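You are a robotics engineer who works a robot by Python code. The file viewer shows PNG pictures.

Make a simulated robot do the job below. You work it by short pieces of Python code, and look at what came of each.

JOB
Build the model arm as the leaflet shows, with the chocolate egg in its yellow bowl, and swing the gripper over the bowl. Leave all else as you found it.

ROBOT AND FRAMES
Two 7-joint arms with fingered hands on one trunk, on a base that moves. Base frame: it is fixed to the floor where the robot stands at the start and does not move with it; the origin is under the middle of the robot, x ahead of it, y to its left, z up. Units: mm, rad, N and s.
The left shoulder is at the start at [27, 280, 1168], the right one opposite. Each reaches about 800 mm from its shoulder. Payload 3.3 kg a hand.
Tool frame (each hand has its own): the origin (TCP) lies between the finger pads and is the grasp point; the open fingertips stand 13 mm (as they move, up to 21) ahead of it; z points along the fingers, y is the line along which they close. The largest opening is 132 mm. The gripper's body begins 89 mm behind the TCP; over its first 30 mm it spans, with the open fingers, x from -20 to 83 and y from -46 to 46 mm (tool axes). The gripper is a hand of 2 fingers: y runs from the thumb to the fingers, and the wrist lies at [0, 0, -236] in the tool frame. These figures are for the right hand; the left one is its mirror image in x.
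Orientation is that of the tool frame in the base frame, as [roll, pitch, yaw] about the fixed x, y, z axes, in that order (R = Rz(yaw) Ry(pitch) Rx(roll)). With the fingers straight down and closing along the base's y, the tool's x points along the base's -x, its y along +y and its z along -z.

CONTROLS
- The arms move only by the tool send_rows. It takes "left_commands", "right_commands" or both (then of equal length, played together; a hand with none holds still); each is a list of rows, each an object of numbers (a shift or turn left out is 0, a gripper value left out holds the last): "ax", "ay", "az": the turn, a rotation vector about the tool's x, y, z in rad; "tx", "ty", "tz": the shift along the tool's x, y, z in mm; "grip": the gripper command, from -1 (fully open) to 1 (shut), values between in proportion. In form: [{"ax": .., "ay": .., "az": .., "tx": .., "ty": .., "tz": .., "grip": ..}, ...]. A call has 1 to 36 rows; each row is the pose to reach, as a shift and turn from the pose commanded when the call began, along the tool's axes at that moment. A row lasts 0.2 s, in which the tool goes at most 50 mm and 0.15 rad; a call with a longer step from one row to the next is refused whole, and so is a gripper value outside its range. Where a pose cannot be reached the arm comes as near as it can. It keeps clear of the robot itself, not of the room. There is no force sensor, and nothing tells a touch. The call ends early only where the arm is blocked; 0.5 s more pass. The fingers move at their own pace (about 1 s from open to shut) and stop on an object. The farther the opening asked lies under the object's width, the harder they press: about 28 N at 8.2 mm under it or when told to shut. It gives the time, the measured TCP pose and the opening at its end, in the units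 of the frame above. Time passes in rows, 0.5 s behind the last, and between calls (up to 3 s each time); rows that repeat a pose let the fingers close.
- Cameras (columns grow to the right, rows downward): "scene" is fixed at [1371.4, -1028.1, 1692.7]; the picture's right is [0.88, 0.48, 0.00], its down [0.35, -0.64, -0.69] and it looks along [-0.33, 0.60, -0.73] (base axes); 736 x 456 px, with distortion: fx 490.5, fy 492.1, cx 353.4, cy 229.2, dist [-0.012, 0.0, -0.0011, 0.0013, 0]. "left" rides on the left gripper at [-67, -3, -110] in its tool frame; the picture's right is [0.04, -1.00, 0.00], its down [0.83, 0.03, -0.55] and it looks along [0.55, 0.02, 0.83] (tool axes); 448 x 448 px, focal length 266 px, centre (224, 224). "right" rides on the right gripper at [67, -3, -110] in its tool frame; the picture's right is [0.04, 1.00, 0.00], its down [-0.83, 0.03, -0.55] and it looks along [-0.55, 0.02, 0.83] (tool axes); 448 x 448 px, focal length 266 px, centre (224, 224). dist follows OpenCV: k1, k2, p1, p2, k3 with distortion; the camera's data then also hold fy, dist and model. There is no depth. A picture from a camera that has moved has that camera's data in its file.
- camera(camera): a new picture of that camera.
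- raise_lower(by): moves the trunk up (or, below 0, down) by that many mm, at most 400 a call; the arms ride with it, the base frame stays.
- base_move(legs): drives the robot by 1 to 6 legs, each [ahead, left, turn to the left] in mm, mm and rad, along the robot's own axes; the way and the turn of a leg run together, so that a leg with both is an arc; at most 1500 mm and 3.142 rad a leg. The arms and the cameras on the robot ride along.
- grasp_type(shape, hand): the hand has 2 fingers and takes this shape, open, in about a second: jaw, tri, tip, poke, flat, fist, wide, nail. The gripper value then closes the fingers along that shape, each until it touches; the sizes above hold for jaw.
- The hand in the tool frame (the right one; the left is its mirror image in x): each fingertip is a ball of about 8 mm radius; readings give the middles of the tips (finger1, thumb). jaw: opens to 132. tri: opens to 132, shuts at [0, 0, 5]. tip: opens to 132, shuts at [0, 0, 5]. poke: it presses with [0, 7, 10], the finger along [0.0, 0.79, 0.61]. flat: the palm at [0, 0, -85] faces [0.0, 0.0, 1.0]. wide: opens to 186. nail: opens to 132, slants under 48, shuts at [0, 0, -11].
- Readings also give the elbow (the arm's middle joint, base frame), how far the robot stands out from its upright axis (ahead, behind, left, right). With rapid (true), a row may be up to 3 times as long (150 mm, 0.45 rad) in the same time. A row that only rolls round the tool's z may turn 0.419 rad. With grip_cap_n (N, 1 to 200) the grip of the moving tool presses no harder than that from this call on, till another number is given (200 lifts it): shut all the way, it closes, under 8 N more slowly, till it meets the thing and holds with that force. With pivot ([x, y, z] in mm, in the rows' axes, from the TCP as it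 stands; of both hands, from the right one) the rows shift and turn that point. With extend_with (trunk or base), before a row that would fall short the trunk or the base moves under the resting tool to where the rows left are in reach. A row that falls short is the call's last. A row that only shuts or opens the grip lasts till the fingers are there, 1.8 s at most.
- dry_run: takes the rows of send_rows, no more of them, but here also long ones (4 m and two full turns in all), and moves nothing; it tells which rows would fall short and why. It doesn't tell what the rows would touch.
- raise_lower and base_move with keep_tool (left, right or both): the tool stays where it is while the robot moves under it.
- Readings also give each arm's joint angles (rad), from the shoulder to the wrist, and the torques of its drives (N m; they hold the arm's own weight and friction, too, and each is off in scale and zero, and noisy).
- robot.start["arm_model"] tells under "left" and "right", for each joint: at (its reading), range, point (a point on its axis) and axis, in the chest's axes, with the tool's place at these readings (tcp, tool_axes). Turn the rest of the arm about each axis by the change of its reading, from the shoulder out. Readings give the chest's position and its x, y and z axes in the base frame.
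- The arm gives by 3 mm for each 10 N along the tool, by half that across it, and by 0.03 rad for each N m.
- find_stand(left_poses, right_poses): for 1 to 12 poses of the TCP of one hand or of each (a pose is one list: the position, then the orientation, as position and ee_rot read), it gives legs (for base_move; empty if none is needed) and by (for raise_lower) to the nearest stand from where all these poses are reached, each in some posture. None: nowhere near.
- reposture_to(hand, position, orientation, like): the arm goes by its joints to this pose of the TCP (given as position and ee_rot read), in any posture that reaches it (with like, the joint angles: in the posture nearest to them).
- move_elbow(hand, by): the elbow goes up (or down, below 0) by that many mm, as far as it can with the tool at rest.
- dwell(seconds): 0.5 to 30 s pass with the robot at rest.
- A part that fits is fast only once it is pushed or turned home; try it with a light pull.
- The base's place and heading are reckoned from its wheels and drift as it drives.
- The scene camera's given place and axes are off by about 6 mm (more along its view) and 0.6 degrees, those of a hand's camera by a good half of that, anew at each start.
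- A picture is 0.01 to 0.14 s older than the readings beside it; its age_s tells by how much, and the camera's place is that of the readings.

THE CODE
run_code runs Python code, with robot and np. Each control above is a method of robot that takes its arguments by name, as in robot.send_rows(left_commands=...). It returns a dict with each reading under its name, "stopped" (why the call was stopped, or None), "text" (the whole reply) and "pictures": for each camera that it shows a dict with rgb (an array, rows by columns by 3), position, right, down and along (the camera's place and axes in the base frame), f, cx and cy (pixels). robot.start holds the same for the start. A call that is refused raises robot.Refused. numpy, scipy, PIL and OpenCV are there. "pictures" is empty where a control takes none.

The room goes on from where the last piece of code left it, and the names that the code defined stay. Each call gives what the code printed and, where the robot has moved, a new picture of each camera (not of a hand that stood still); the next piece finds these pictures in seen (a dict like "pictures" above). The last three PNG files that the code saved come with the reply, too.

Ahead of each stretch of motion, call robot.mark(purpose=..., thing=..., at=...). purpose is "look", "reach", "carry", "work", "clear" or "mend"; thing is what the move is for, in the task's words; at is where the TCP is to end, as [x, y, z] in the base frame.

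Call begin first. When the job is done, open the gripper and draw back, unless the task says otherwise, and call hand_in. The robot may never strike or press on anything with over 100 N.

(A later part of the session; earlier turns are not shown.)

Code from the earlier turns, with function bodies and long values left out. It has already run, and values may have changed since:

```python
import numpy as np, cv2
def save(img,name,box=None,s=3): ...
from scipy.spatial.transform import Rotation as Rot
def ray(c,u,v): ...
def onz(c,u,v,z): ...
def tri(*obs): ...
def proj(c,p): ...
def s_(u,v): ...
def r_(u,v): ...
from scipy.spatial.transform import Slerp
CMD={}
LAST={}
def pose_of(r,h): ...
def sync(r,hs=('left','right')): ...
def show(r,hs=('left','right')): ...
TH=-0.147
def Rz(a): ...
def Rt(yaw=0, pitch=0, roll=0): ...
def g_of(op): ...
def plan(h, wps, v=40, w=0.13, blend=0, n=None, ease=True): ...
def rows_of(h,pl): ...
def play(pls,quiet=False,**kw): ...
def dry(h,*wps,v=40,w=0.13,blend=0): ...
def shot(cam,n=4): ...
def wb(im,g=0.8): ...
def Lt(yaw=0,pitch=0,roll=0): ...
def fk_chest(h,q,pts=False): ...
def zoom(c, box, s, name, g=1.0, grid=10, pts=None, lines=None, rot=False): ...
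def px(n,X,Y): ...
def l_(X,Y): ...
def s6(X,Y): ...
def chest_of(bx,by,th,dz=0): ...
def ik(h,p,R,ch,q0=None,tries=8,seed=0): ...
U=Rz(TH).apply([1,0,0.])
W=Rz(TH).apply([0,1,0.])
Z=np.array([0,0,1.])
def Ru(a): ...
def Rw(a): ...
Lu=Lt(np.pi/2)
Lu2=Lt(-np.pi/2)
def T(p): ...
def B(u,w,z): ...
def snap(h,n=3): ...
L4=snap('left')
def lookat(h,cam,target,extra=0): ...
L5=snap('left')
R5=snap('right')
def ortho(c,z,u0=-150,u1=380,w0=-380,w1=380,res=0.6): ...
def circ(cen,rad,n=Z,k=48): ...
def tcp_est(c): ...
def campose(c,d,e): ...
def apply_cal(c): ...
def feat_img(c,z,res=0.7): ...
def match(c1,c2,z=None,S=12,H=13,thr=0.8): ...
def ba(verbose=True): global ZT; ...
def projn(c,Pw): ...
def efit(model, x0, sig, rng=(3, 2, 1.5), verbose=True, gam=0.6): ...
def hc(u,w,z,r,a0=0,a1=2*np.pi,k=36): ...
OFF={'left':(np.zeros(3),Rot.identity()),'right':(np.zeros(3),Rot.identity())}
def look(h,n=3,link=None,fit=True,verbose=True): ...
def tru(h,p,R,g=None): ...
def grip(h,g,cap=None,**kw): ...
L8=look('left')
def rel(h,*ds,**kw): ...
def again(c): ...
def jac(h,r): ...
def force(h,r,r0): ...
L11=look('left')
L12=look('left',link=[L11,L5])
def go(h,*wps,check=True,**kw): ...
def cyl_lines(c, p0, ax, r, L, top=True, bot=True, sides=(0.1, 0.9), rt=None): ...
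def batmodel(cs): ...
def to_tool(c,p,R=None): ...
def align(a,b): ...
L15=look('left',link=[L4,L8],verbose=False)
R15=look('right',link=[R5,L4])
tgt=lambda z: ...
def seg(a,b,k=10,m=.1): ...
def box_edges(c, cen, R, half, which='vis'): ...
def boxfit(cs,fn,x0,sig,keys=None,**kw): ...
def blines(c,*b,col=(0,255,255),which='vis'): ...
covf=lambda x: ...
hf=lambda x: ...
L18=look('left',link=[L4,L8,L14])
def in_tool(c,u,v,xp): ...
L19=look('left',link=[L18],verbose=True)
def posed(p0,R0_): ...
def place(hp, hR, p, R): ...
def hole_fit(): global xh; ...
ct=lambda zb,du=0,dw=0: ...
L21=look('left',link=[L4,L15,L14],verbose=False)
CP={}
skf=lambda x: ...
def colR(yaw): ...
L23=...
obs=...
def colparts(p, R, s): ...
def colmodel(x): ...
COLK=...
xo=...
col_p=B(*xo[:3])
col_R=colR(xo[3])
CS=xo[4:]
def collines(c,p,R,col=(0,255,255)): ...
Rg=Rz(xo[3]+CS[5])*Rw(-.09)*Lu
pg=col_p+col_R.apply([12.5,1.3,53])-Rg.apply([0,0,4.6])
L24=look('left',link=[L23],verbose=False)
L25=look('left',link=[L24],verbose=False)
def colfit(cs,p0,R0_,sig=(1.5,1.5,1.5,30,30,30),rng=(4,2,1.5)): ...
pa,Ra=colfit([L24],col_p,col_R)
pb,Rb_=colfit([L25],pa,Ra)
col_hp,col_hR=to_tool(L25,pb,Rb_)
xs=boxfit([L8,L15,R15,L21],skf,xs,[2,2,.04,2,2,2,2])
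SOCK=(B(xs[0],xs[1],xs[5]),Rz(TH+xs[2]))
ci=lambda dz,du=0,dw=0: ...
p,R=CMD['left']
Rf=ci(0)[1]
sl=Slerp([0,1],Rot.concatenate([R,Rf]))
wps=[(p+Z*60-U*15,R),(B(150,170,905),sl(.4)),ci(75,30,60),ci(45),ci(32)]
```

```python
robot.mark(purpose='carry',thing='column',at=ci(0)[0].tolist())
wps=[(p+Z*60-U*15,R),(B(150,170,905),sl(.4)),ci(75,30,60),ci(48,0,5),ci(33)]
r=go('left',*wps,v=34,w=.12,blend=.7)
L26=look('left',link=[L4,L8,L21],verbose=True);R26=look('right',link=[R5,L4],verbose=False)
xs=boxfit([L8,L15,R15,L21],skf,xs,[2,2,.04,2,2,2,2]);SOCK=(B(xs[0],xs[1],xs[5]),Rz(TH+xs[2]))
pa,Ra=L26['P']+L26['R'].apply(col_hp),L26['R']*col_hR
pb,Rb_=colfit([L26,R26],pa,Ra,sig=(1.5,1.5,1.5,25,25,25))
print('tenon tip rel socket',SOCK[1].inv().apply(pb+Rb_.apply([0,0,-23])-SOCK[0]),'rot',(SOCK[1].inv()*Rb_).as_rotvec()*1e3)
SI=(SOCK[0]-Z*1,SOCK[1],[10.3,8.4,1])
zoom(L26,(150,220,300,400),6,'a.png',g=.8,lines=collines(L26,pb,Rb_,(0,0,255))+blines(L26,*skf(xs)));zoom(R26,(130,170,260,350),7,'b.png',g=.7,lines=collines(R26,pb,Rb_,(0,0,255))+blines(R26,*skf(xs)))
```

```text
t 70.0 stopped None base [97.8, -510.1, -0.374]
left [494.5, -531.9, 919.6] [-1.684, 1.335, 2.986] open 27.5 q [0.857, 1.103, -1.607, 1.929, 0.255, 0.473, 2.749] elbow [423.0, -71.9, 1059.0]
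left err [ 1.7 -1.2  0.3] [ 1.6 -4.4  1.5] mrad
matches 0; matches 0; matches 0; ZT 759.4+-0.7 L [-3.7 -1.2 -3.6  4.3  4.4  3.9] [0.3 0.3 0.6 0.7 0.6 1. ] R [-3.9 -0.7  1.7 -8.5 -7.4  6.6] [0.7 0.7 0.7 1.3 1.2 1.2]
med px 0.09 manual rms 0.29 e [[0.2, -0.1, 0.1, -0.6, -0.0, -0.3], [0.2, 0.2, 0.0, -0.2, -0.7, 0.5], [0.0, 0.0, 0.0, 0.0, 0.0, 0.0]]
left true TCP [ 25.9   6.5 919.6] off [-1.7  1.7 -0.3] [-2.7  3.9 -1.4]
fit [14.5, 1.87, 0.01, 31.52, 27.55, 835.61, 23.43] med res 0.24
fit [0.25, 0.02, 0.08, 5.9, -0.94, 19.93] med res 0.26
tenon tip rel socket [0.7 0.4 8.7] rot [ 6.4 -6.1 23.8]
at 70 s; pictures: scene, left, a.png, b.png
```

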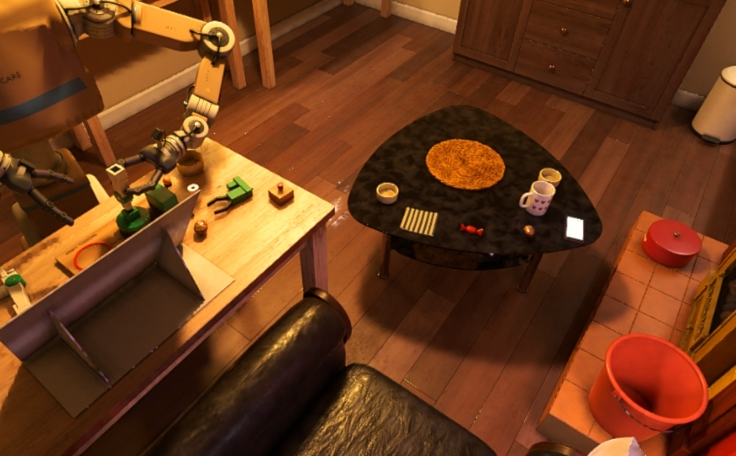

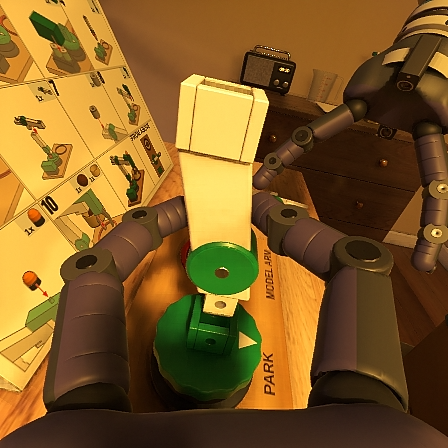

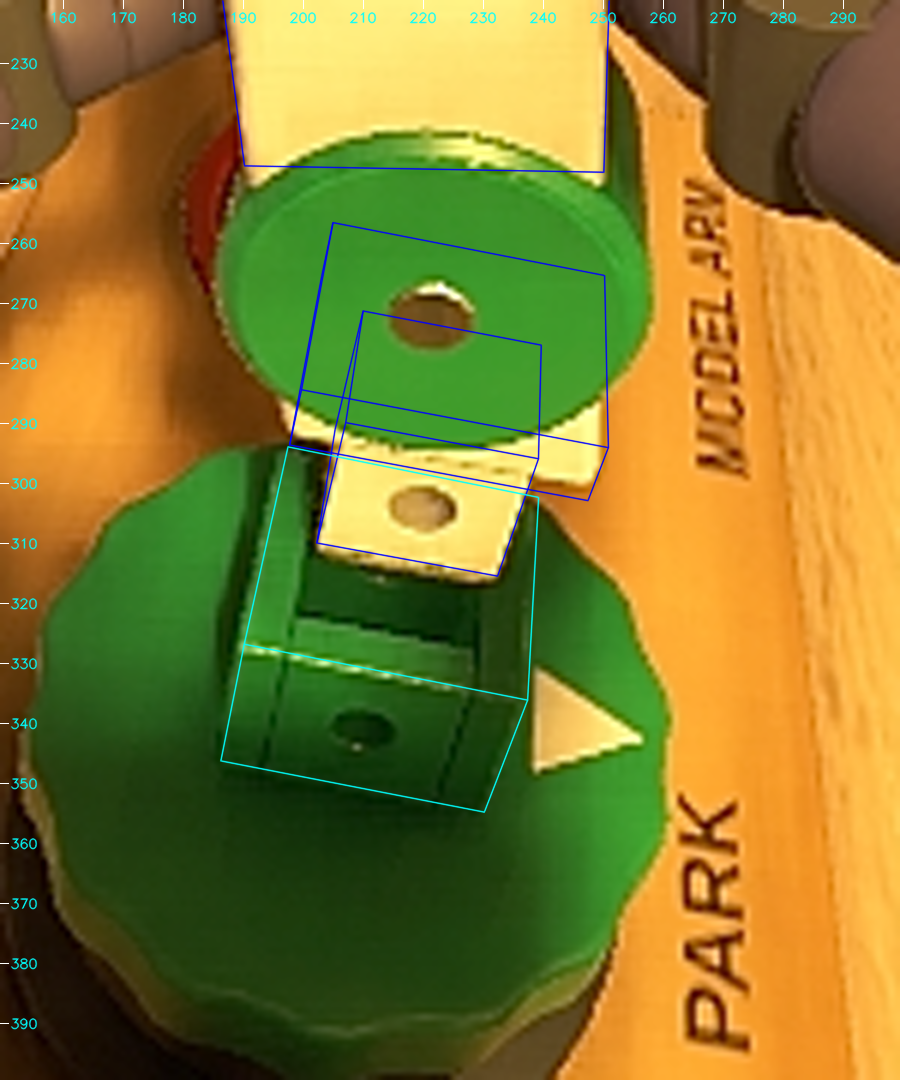

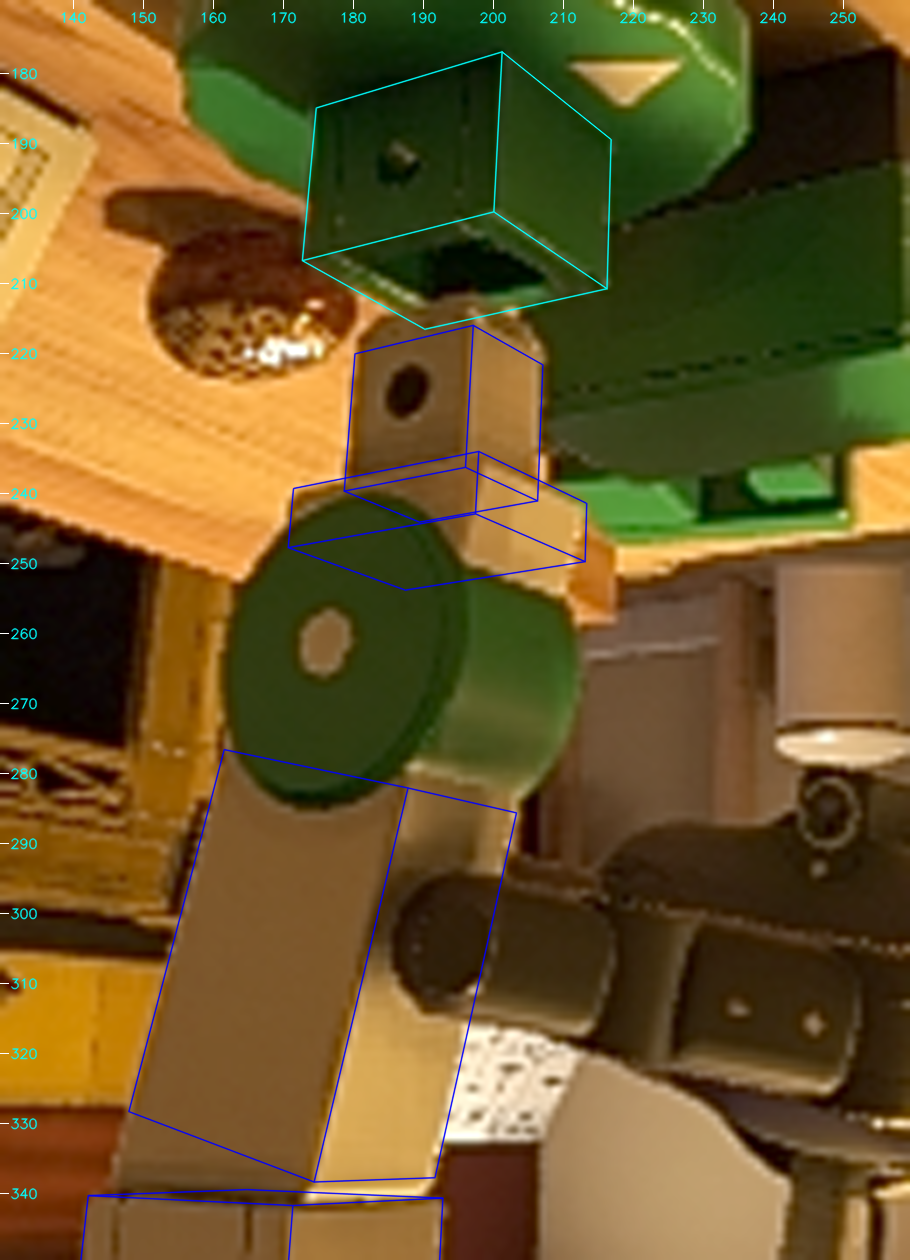

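```python
Rb2=Rz(-0.006)*Rb_   # keep part of the weakly observed twist
col_hp,col_hR=to_tool(L26,pb,Rb2)
r0=LAST['r']
r=go('left',ci(27),ci(13),v=5,ease=False);force('left',r,r0)
R27=again(R26);c=shot('left')
zoom(c,(150,220,300,400),4,'a.png',g=.8);zoom(R27,(150,170,240,270),8,'b.png',g=.7)
```

```text
t 71.1 stopped None base [97.8, -510.1, -0.374]
left [494.1, -532.0, 901.0] [-1.652, 1.325, 2.996] open 27.5 q [0.86, 1.065, -1.656, 1.852, 0.293, 0.536, 2.751] elbow [426.5, -83.0, 1050.7]
left err [ 1.5 -1.2  0.5] [ 1.1 -0.2 -1.8] mrad
push force (u,w,z) [-1.6  1.4  0. ]
at 71 s; pictures: scene, left, a.png, b.png
```

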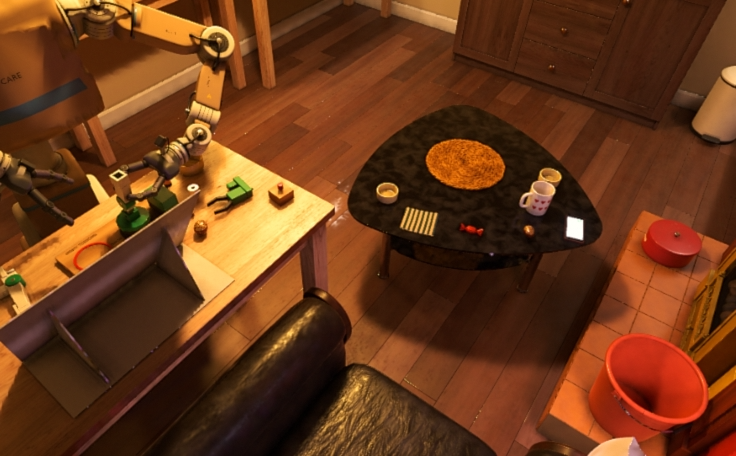

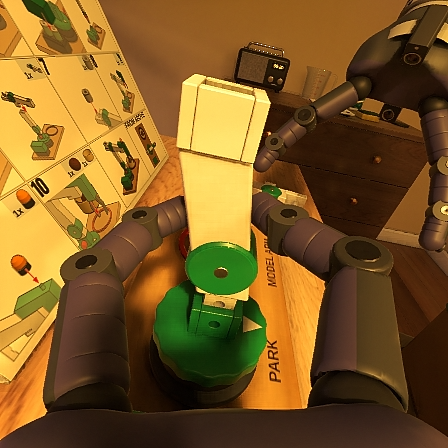

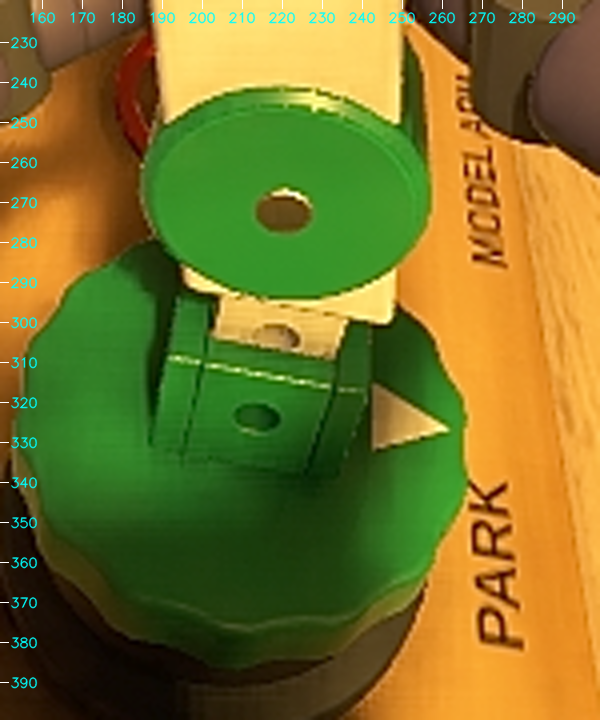

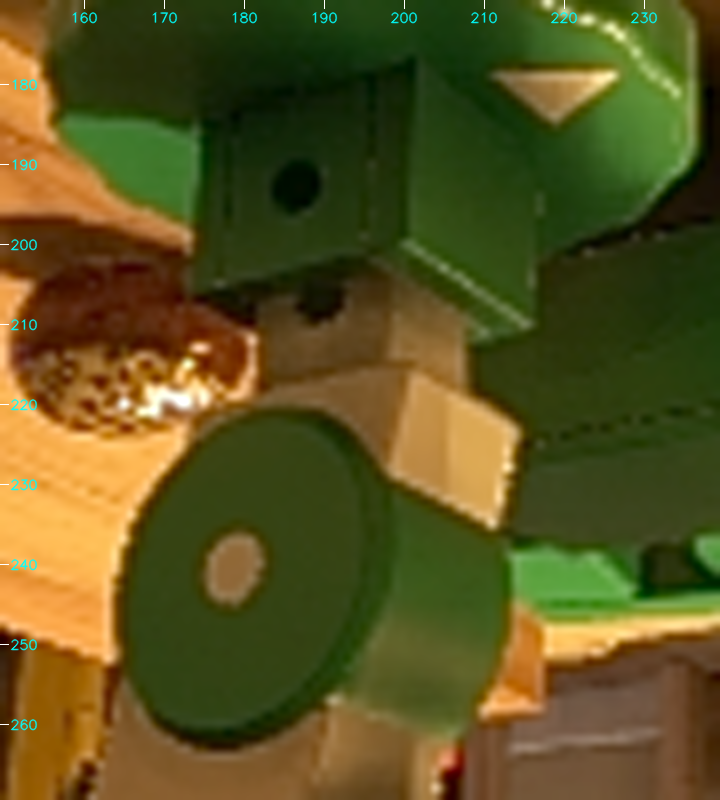

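```python
robot.mark(purpose='work',thing='column',at=ci(0)[0].tolist())
r0=r
r=go('left',ci(-2.5),v=5,ease=False);force('left',r,r0)
R27=again(R26);c=shot('left')
zoom(c,(150,220,300,400),4,'a.png',g=.8);zoom(R27,(150,170,240,270),8,'b.png',g=.7)
```

```text
t 72.2 stopped None base [97.8, -510.1, -0.374]
left [494.2, -532.3, 889.0] [-1.635, 1.331, 3.014] open 27.5 q [0.831, 1.035, -1.655, 1.799, 0.311, 0.564, 2.74] elbow [425.7, -86.2, 1043.8]
left err [ 1.6 -1.5  4. ] [-3.8 -5.6 -0.3] mrad
push force (u,w,z) [-0.8 -1.1 -7.9]
at 72 s; pictures: scene, left, a.png, b.png
```

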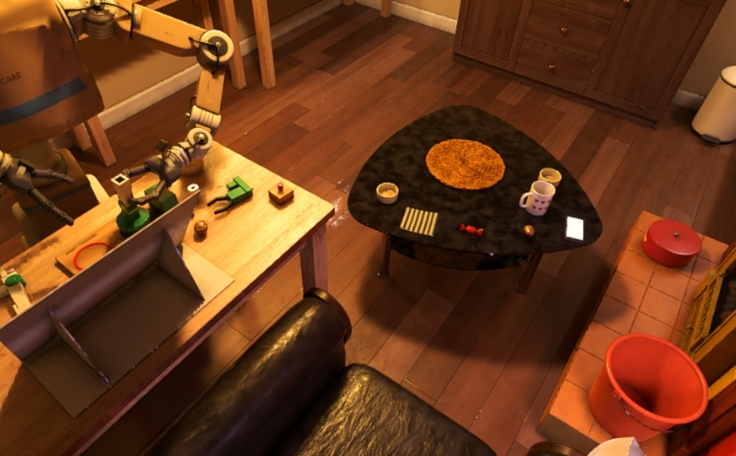

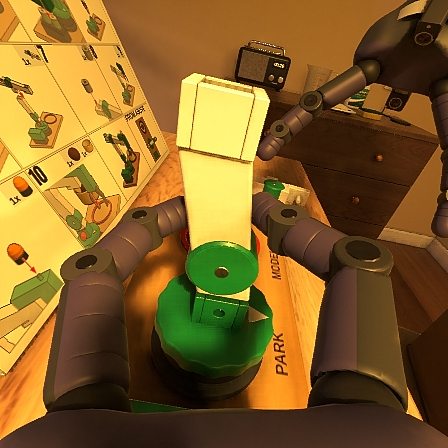

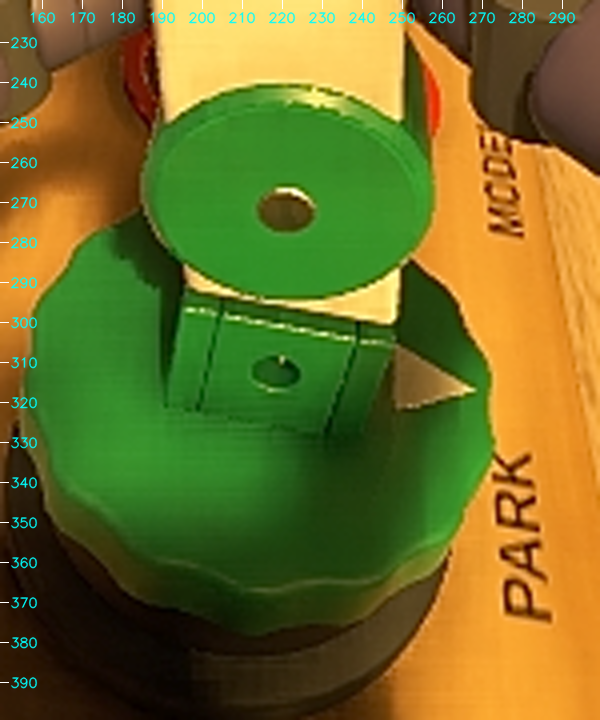

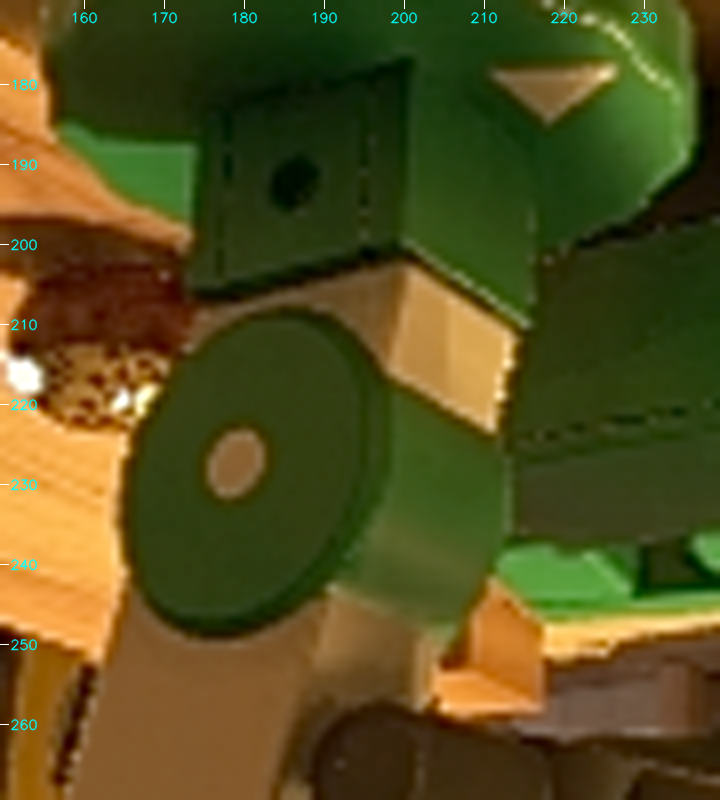

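```python
r=go('left',ci(-6));force('left',r,r0)
c1=shot('left');zoom(c1,(170,260,280,350),7,'a.png',g=.8)
r=go('left',ci(2.5),v=4,ease=False);force('left',r,r0)
c2=shot('left');zoom(c2,(170,260,280,350),7,'b.png',g=.8);zoom(c,(170,260,280,350),7,'c.png',g=.8)
```

```text
t 72.8 stopped None base [97.8, -510.1, -0.374]
left [494.2, -532.3, 888.7] [-1.616, 1.331, 3.031] open 27.5 q [0.827, 1.031, -1.653, 1.792, 0.314, 0.571, 2.738] elbow [426.6, -89.2, 1042.1]
left err [ 1.6 -1.5  7.2] [-8.3 -5.1 -1.7] mrad
push force (u,w,z) [ -1.3  -2.  -13.5]
t 73.6 stopped None base [97.8, -510.1, -0.374]
left [493.9, -532.0, 889.1] [-1.657, 1.326, 2.991] open 27.4 q [0.833, 1.044, -1.651, 1.812, 0.3, 0.555, 2.74] elbow [428.5, -88.3, 1043.2]
left err [ 1.3 -1.2 -0.9] [ 2.1 -1.4 -2. ] mrad
push force (u,w,z) [-1.3  0.1  0.6]
at 74 s; pictures: scene, a.png, b.png, c.png
```

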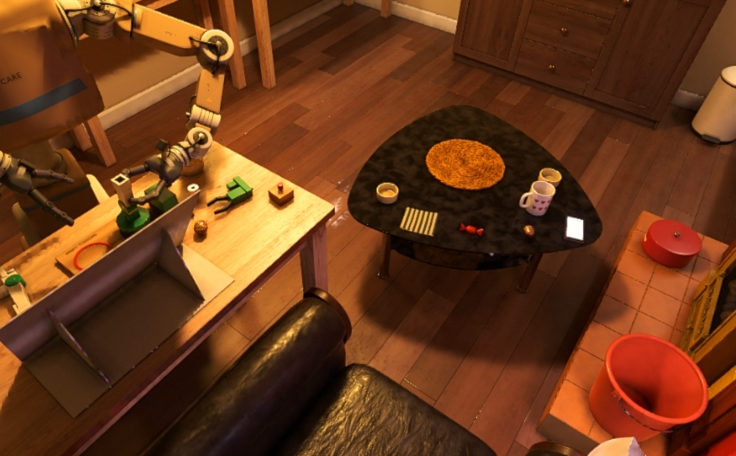

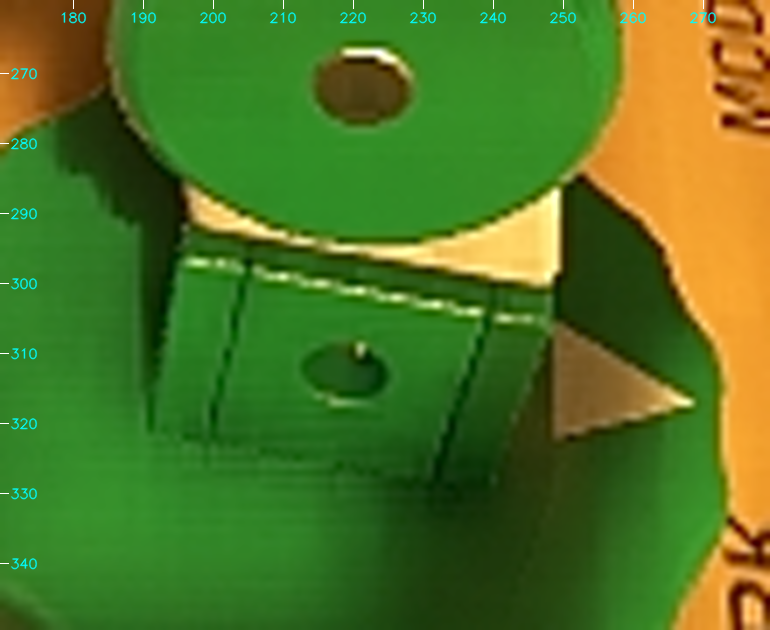

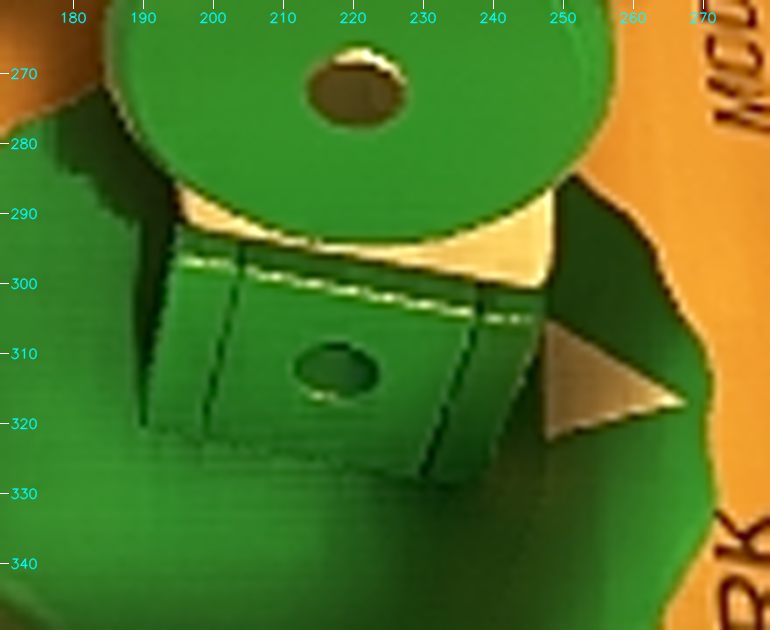

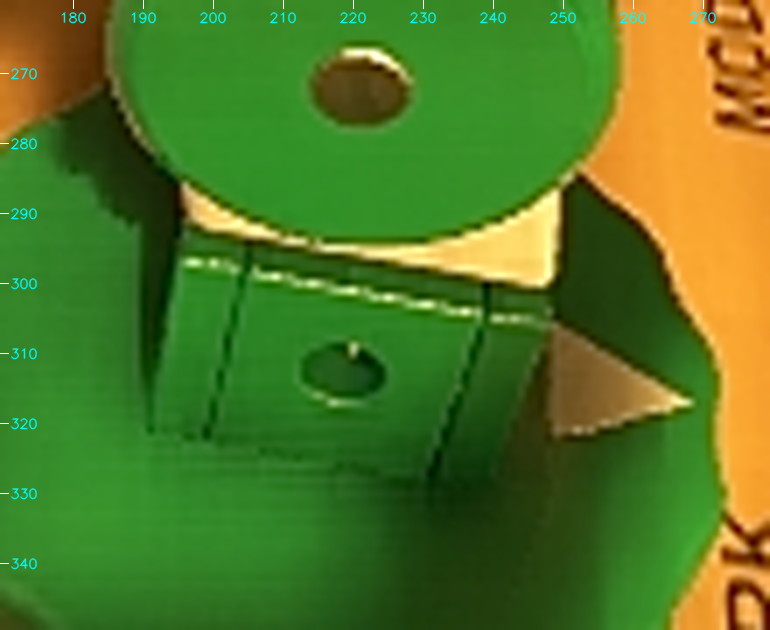

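```python
L28=look('left',link=[],verbose=False) if 0 else look('left',link=[L26],verbose=False);R28=look('right',link=[R5,L4],verbose=False)
xs=boxfit([L8,L15,R15,L21,L26,R26],skf,xs,[2,2,.04,2,2,2,2]);SOCK=(B(xs[0],xs[1],xs[5]),Rz(TH+xs[2]))
pb,Rb_=colfit([L28,R28],L28['P']+L28['R'].apply(col_hp),L28['R']*col_hR)
print('shoulder rel socket',SOCK[1].inv().apply(pb-SOCK[0]),'rot',(SOCK[1].inv()*Rb_).as_rotvec()*1e3)
sy=SOCK[1].apply([0,1,0])
ph=efit(lambda x:[(c,np.array(circ(SOCK[0]+SOCK[1].apply([x[0],s*xs[4]/2,x[1]]),x[2],sy,20))) for c,s in ((L8,1),(L21,1),(L26,1),(L28,1),(R28,-1),(R15,-1))],[0,-12,3.2],[1,2,1])
zoom(L24,(145,295,245,410),7,'a.png',g=.9);zoom(L11,(175,0,315,100),6,'b.png',g=.9);zoom(R15,(180,232,230,275),14,'c.png',g=.8)
```

```text
fit [14.57, 1.88, 0.01, 31.58, 27.56, 835.71, 23.5] med res 0.24
fit [0.55, 1.15, 0.11, 15.76, -7.09, 4.04] med res 0.32
shoulder rel socket [0.3 1.8 1.3] rot [15.3 -4.4  3. ]
fit [0.11, -10.96, 3.54] med res 0.26
at 74 s; pictures: a.png, b.png, c.png
```

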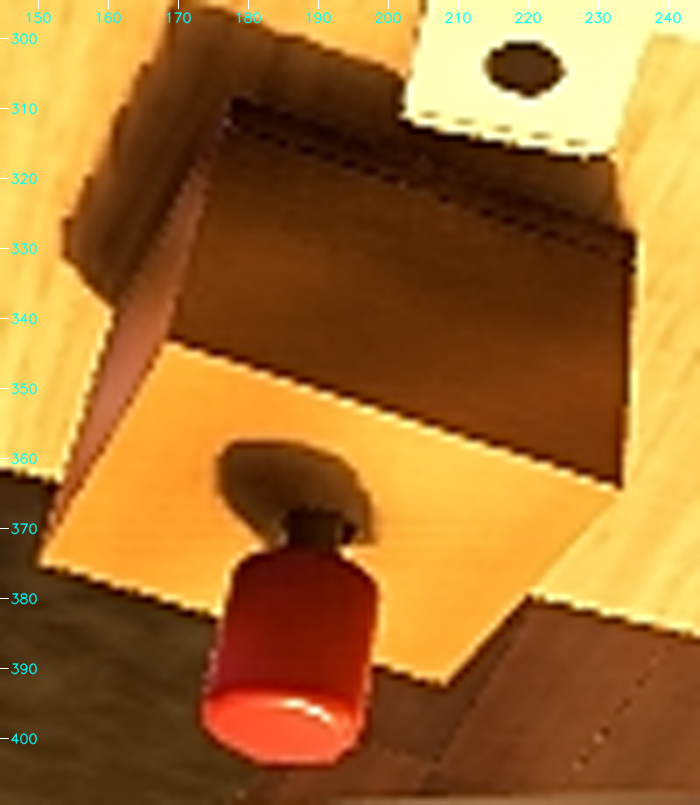

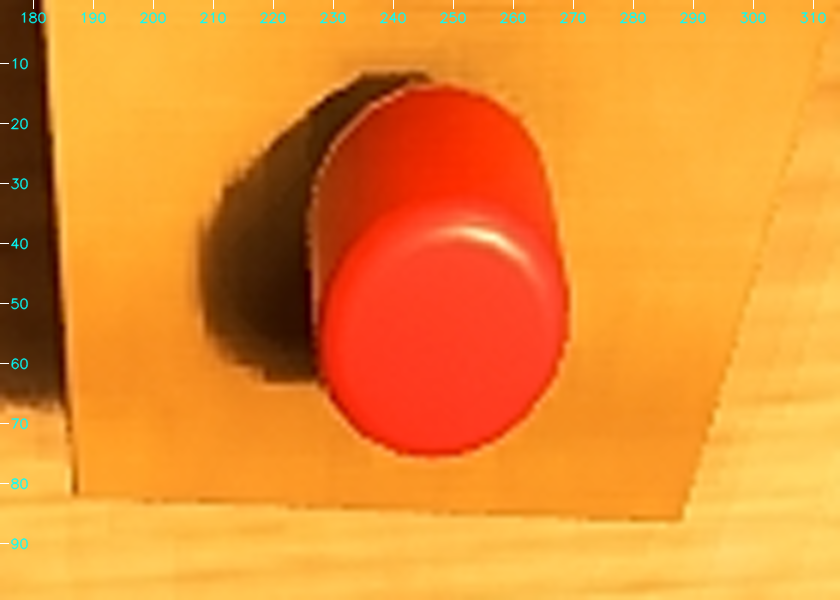

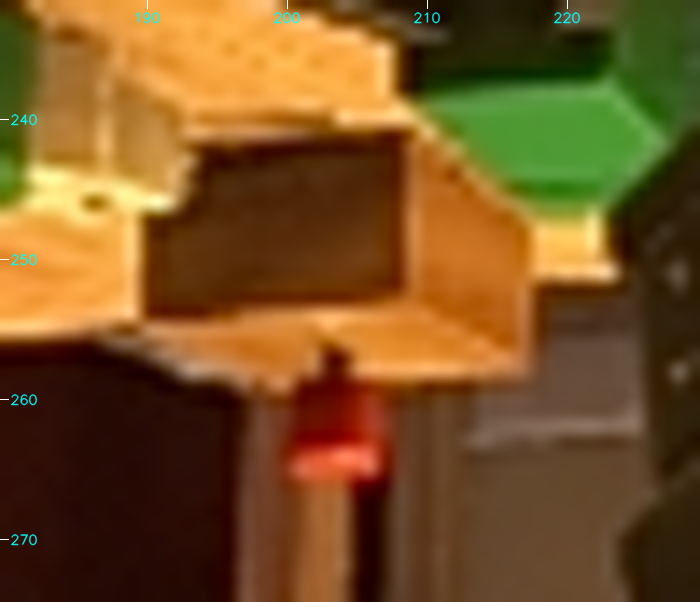

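```python
a=tri((L24,184.8,398.5),(L11,248,56.5),(R15,203.3,264.5));print(T(a[0]),a[1]);pt=T(a[0])
print('block top',T(tri((L24,168.2,343),(L11,186.5,82))[0]),T(tri((L24,149.7,375.5),(L11,288.5,86))[0]))
xp=efit(lambda x:sum([cyl_lines(c,B(x[0],x[1],x[2]),Z,x[4],x[3]-x[2],sides=(.2,.8),rt=x[4]-.3) for c in (L24,L25,L11,L12,L23,L5)],[]),[pt[0],pt[1],pt[2]-18,pt[2],7],[1,1,2,1,1],rng=(4,2,1.5))
pl_=lambda c,x:[l for _,l in cyl_lines(c,B(x[0],x[1],x[2]),Z,x[4],x[3]-x[2],sides=(0,1))]
zoom(L24,(145,335,225,410),8,'a.png',g=.9,lines=pl_(L24,xp));zoom(L11,(195,0,295,100),6,'b.png',g=.9,lines=pl_(L11,xp))
PH=SOCK[0]+SOCK[1].apply([ph[0],xs[4]/2,ph[1]]);print('pin hole',T(PH))
x,y,t=LAST['r']['robot x, y, heading'];ch=chest_of(x,y,t)
for al in (0.6,0.75):
    for side,Rg in (('camera pin-side',Lt(0,al)),('camera far side',Lt(0,al,np.pi))):
        q,e,el=ik('left',B(xp[0],xp[1],xp[3]-7),Rg,ch,q0=[1.8,.9,-2.1,1.5,-.8,-.1,.7],tries=1);print(al,side,round(e,1),q.round(2).tolist())
    for side,Ri in (('cam up',Ru(-al)*Lu),('cam low',Ru(-al)*Lu2)):
        q,e,el=ik('left',PH+W*14,Ri,ch,q0=[1.2,1,-1.7,2.,-.4,.1,2.5 if side=='cam up' else -.6],tries=1);print(al,side,round(e,1),q.round(2).tolist())
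```

```text
[219.8 323.8 808.8] [0.4, 0.1, 0.4]
block top [242.  296.3 789.3] [247.  346.2 789.8]
fit [219.75, 323.77, 792.21, 809.05, 7.95] med res 0.25
pin hole [ 14.6  15.7 824.7]
0.6 camera pin-side 0.0 [1.68, 1.13, -2.14, 1.69, -0.6, -0.43, 0.66]
0.6 camera far side 0.0 [1.82, 1.08, -2.37, 1.7, -0.52, -0.4, -2.41]
0.6 cam up 0.0 [1.41, 0.89, -1.69, 2.06, -0.8, -0.09, 2.86]
0.6 cam low 0.0 [1.46, 0.89, -1.76, 2.06, -0.76, -0.09, -0.27]
0.75 camera pin-side 0.0 [1.6, 1.2, -2.17, 1.79, -0.35, -0.6, 0.54]
0.75 camera far side 0.0 [1.75, 1.15, -2.39, 1.79, -0.29, -0.59, -2.54]
0.75 cam up 0.0 [1.33, 0.99, -1.72, 2.05, -0.6, -0.02, 2.71]
0.75 cam low 0.0 [1.36, 0.99, -1.75, 2.05, -0.58, -0.01, -0.43]
at 74 s; pictures: a.png, b.png
```

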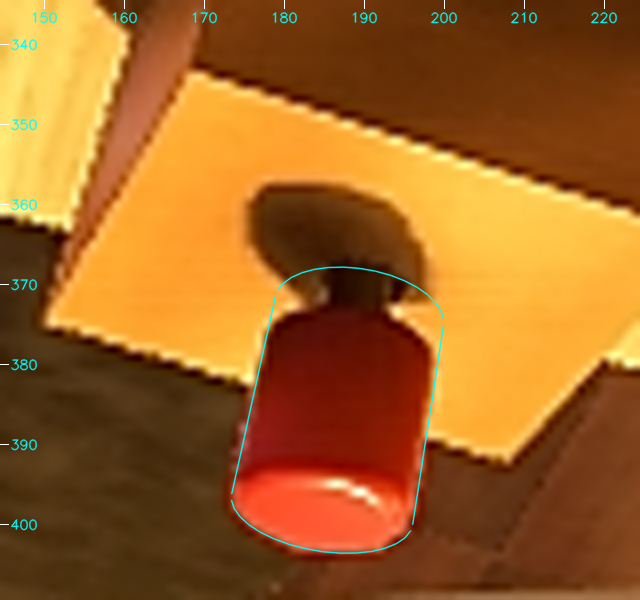

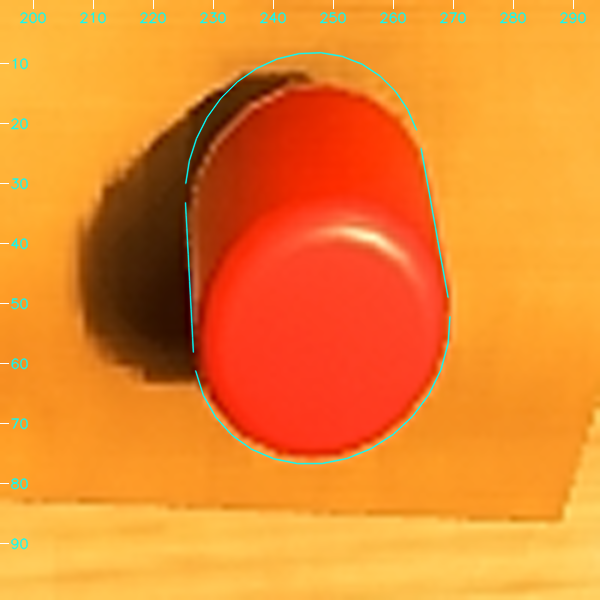

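```python
PIN=np.array([219.75,323.77,795.5,809.5])
BETA=1.36
q0=LAST['r']['left_joint angles']
for az in (-.2,-.44,-.65):
    Rp=Lt(az,BETA,np.pi);pp=B(PIN[0],PIN[1],PIN[2]+8.5)-Rp.apply([0,0,4.6])
    q,e,el=ik('left',pp,Rp,ch,q0=q0,tries=1);print(az,round(e,1),q.round(2).tolist(),T(el))
Ri=Ru(-(np.pi/2-BETA))*Lu2
q,e,el=ik('left',PH+W*30,Ri,ch,q0=[1.5,.8,-1.8,2.1,-1.1,0,0],tries=1);print(round(e,1),q.round(2).tolist(),T(el))
Rp=Lt(-.55,BETA,np.pi);pp=B(PIN[0],PIN[1],PIN[2]+8.5)-Rp.apply([0,0,4.6])
OFF['left']=(np.array([-1.5,1.5,-.5]),Rot.from_rotvec([-.001,.002,.001]))
p,R=CMD['left'];pre=pp+Z*22-Rp.apply([0,0,22])
wps=[(p+W*55,R,g_of(52)),tru('left',B(120,220,875),Slerp([0,1],Rot.concatenate([R,Rp]))(.6),g_of(45)),tru('left',pre,Rp,g_of(40))]
d=dry('left',*wps,tru('left',pp,Rp),tru('left',pp+Z*45,Rp),blend=.6)
```

```text
-0.2 0.0 [0.07, 1.08, -0.87, 1.57, 0.66, -0.14, 2.67] [-199.8  470.  1008.3]
-0.44 0.0 [0.2, 1.16, -1.01, 1.39, 0.6, 0.19, 2.81] [-184.7  477.6 1029.8]
-0.65 0.0 [0.28, 1.13, -1.0, 1.17, 0.47, 0.55, 2.84] [-173.3  471.2 1027. ]
0.0 [1.62, 0.57, -1.76, 1.99, -1.19, -0.07, 0.05] [   4.3  306.8 1162.5]
every row is in reach
left fingertips at the last pose, as now bent (base frame): [[746.0, -231.0, 850.0], [719.0, -262.0, 850.0]]
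at 74 s; pictures: scene
```

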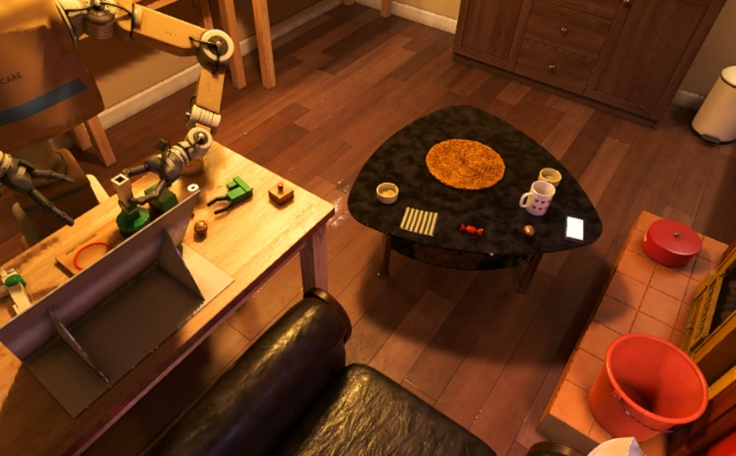

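```python
robot.mark(purpose='clear',thing='column',at=(p+W*55).tolist())
r=go('left',(p-Z*1.2,R,g_of(50)),n=2,quiet=True)
robot.mark(purpose='reach',thing='red pin',at=pp.tolist())
r=go('left',*wps,v=38,blend=.7)
L29=look('left',link=[L4,L11,L23],verbose=True);R29=look('right',link=[R5,L4],verbose=False)
def pinmodel(cs): return lambda x:sum([cyl_lines(c,B(x[0],x[1],x[2]),Z,x[4],x[3]-x[2],sides=(.2,.8),rt=x[4]-.3) for c in cs],[])
xp=efit(pinmodel((L24,L11,L12,L29)),[*PIN,7.7],[1,1,1,1,.5],rng=(3,2,1.5))
zoom(L29,(160,170,290,320),7,'a.png',g=.9,lines=pl_(L29,xp));zoom(R29,(120,160,260,400),5,'b.png',g=.7,lines=collines(R29,SOCK[0],SOCK[1],(0,0,255)))
```

```text
left err [ 1.7 -0.9  0.5] [ 1.8 -0.4  0.1] mrad
t 78.0 stopped None base [97.8, -510.1, -0.374]
left [713.0, -228.9, 832.0] [-3.126, 1.359, 2.459] open 40.2 q [0.525, 1.299, -1.541, 1.377, 0.813, 0.267, 3.007] elbow [373.4, -30.1, 1071.9]
left err [ 1.6 -0.2  0.9] [-0.9  0.9 -1.8] mrad
matches 43; matches 33; matches 25; ZT 759.7+-0.4 L [-3.6 -1.3 -3.9  4.3  4.5  3.8] [0.3 0.3 0.4 0.7 0.6 0.8] R [-4.4 -0.7  1.7 -8.7 -7.3  7. ] [0.6 0.6 0.6 1.1 1.  1. ]
med px 0.08 manual rms 0.29 e [[0.5, -0.1, -0.5, 0.4, 0.2, 0.1], [0.9, 0.4, -0.1, -0.5, -0.1, -0.8], [0.0, -0.4, -0.4, 0.6, 0.0, -0.4]]
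left true TCP [197.6 338.  831.5] off [-1.6  0.9 -0.4] [1.1 0.1 2.3]
fit [219.71, 323.89, 796.17, 809.07, 8.0] med res 0.24
at 78 s; pictures: scene, left, a.png, b.png
```

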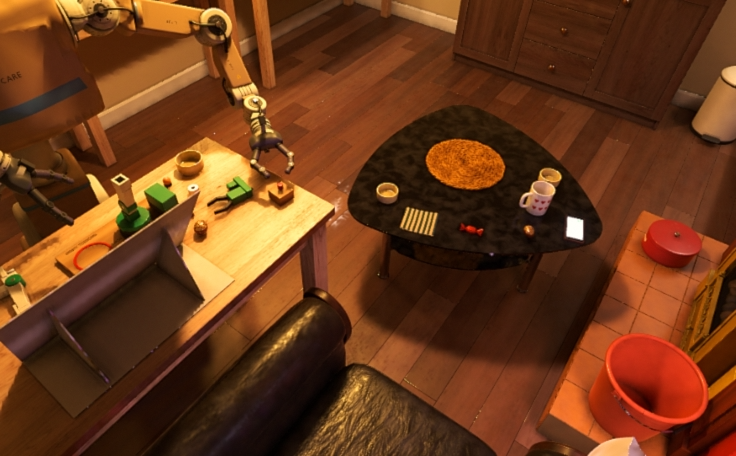

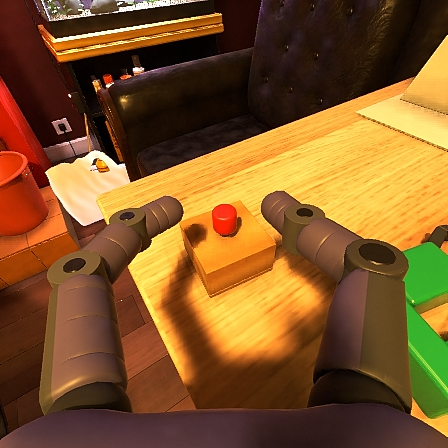

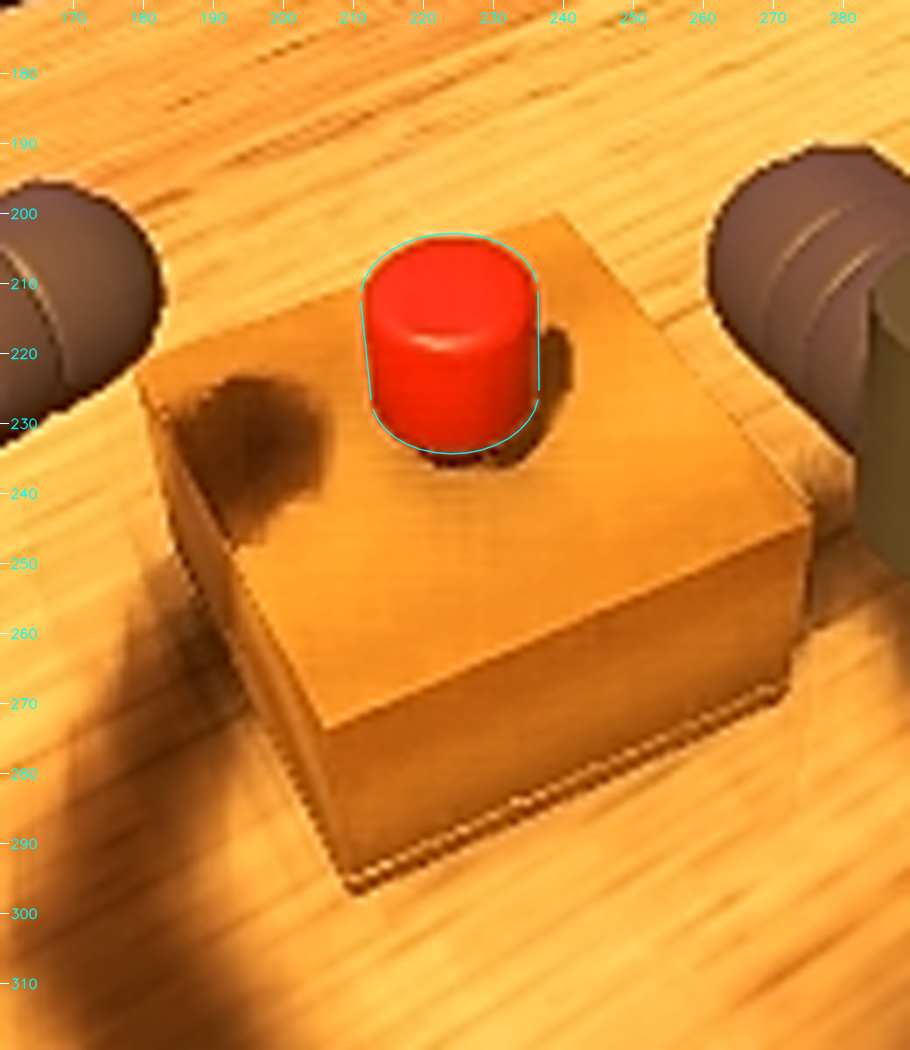

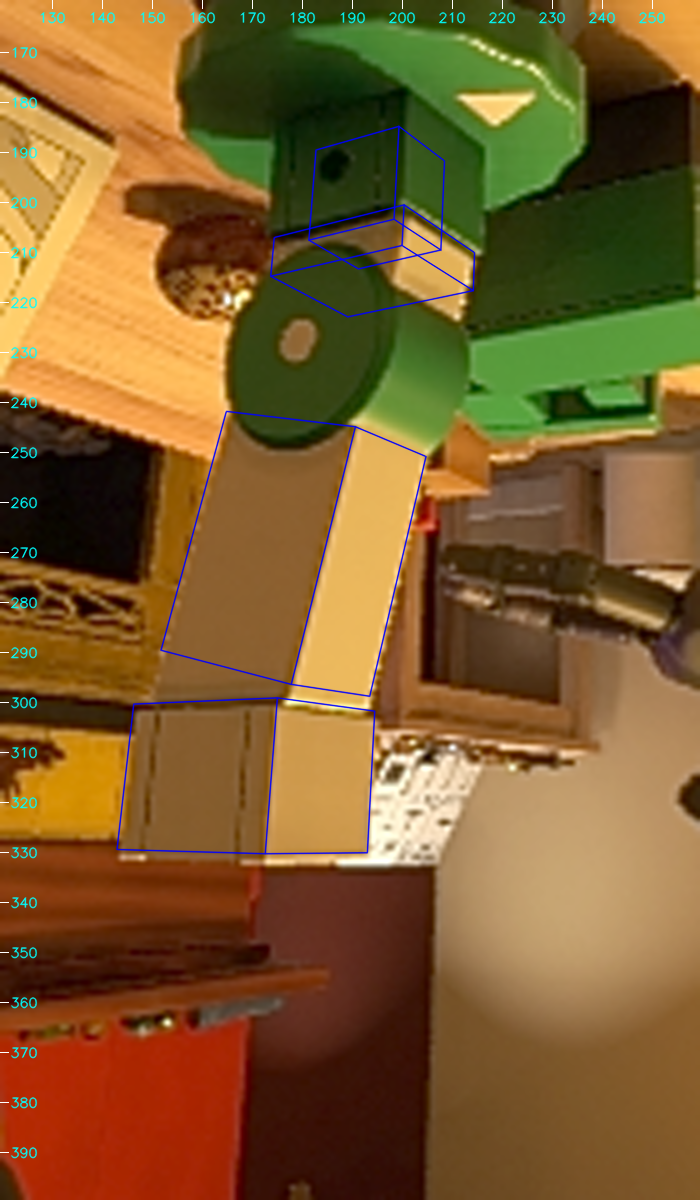

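```python
pp=B(xp[0],xp[1],xp[2]+7.5)-Rp.apply([0,0,4.3])
r=go('left',tru('left',pp+Z*6-Rp.apply([0,0,4]),Rp,g_of(34)),tru('left',pp,Rp,g_of(32)),v=12,blend=.5)
L30=look('left',link=[L29],verbose=False)
xp=efit(pinmodel((L24,L11,L12,L29,L30)),xp,[1,1,1,1,.5],rng=(3,2,1.5))
print('head centre in tool',L30['R'].inv().apply(B(xp[0],xp[1],xp[2]+7.5)-L30['P']),L30['tips'])
zoom(L30,(160,160,290,280),7,'a.png',g=.9,lines=pl_(L30,xp))
```

```text
t 79.1 stopped None base [97.8, -510.1, -0.374]
left [730.1, -244.2, 805.8] [-3.124, 1.359, 2.459] open 30.0 q [0.527, 1.171, -1.513, 1.22, 0.789, 0.297, 3.021] elbow [383.6, -47.3, 1044.4]
left err [ 2.1 -1.   1.6] [-3.3  3.  -5.1] mrad
fit [219.65, 323.82, 796.15, 809.12, 7.98] med res 0.25
head centre in tool [0.9 0.1 4.1] [[  0.4  24.4   5.5]
 [  0.  -23.9   5.1]]
at 79 s; pictures: scene, left, a.png
```

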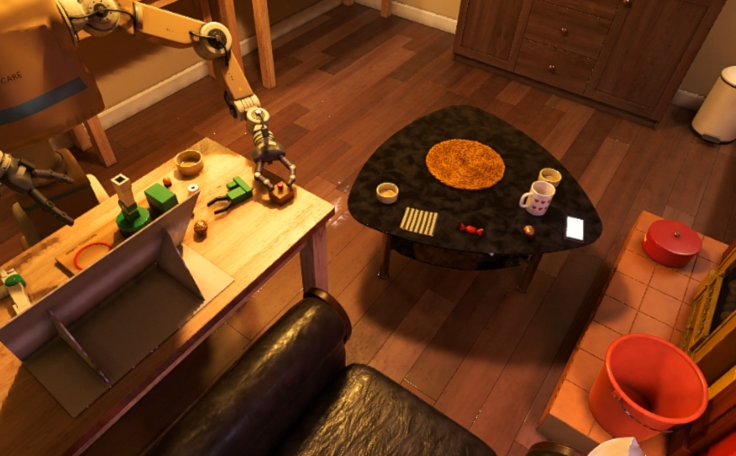

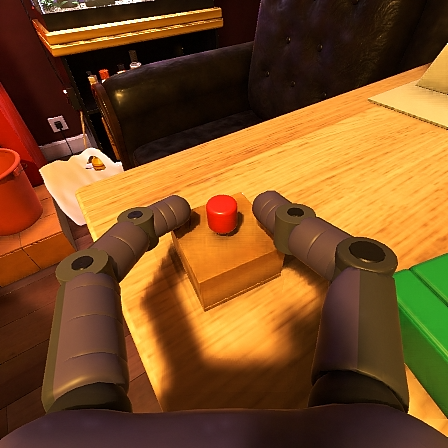

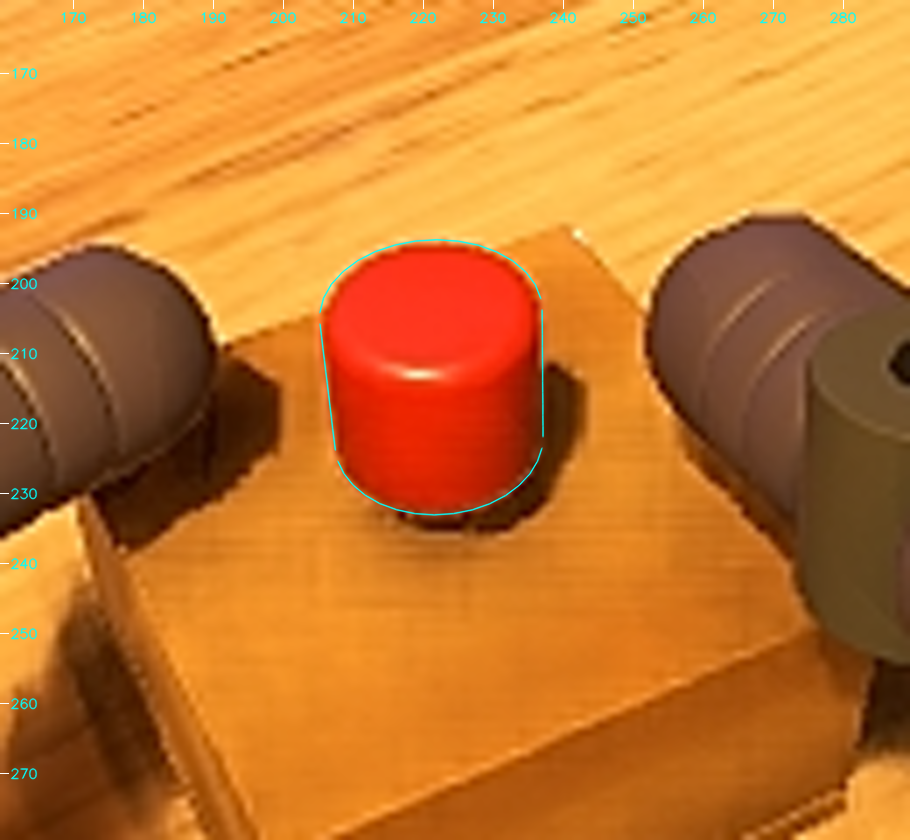

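```python
r=grip('left',1,18,quiet=True)
c=shot('left');zoom(c,(160,160,290,280),4,'b.png',g=.9)
robot.mark(purpose='carry',thing='red pin',at=(PH+W*8).tolist())
r0=r
r=rel('left',(0,0,38),v=9);force('left',r,r0)
L31=look('left',link=[L29,L30],verbose=False);R31=look('right',link=[R5,L4],verbose=False)
zoom(L31,(160,170,290,300),7,'a.png',g=.9);zoom(R31,(180,235,230,290),12,'c.png',g=.8)
```

```text
left err [ 2.  -1.   1.6] [-3.9  0.9 -2.2] mrad
tips [[0.3, 12.6, 4.8], [-0.2, -11.5, 3.5]]
t 81.9 stopped None base [97.8, -510.1, -0.374]
left [728.7, -242.5, 843.2] [-3.132, 1.36, 2.458] open 10.7 q [0.513, 1.299, -1.415, 1.415, 0.688, 0.251, 2.962] elbow [375.3, -27.9, 1072.7]
left err [0.7 0.7 1. ] [-2.6  1.2  1.7] mrad
push force (u,w,z) [-0.1 -0.6  0.3]
at 82 s; pictures: scene, left, b.png, a.png, c.png
```

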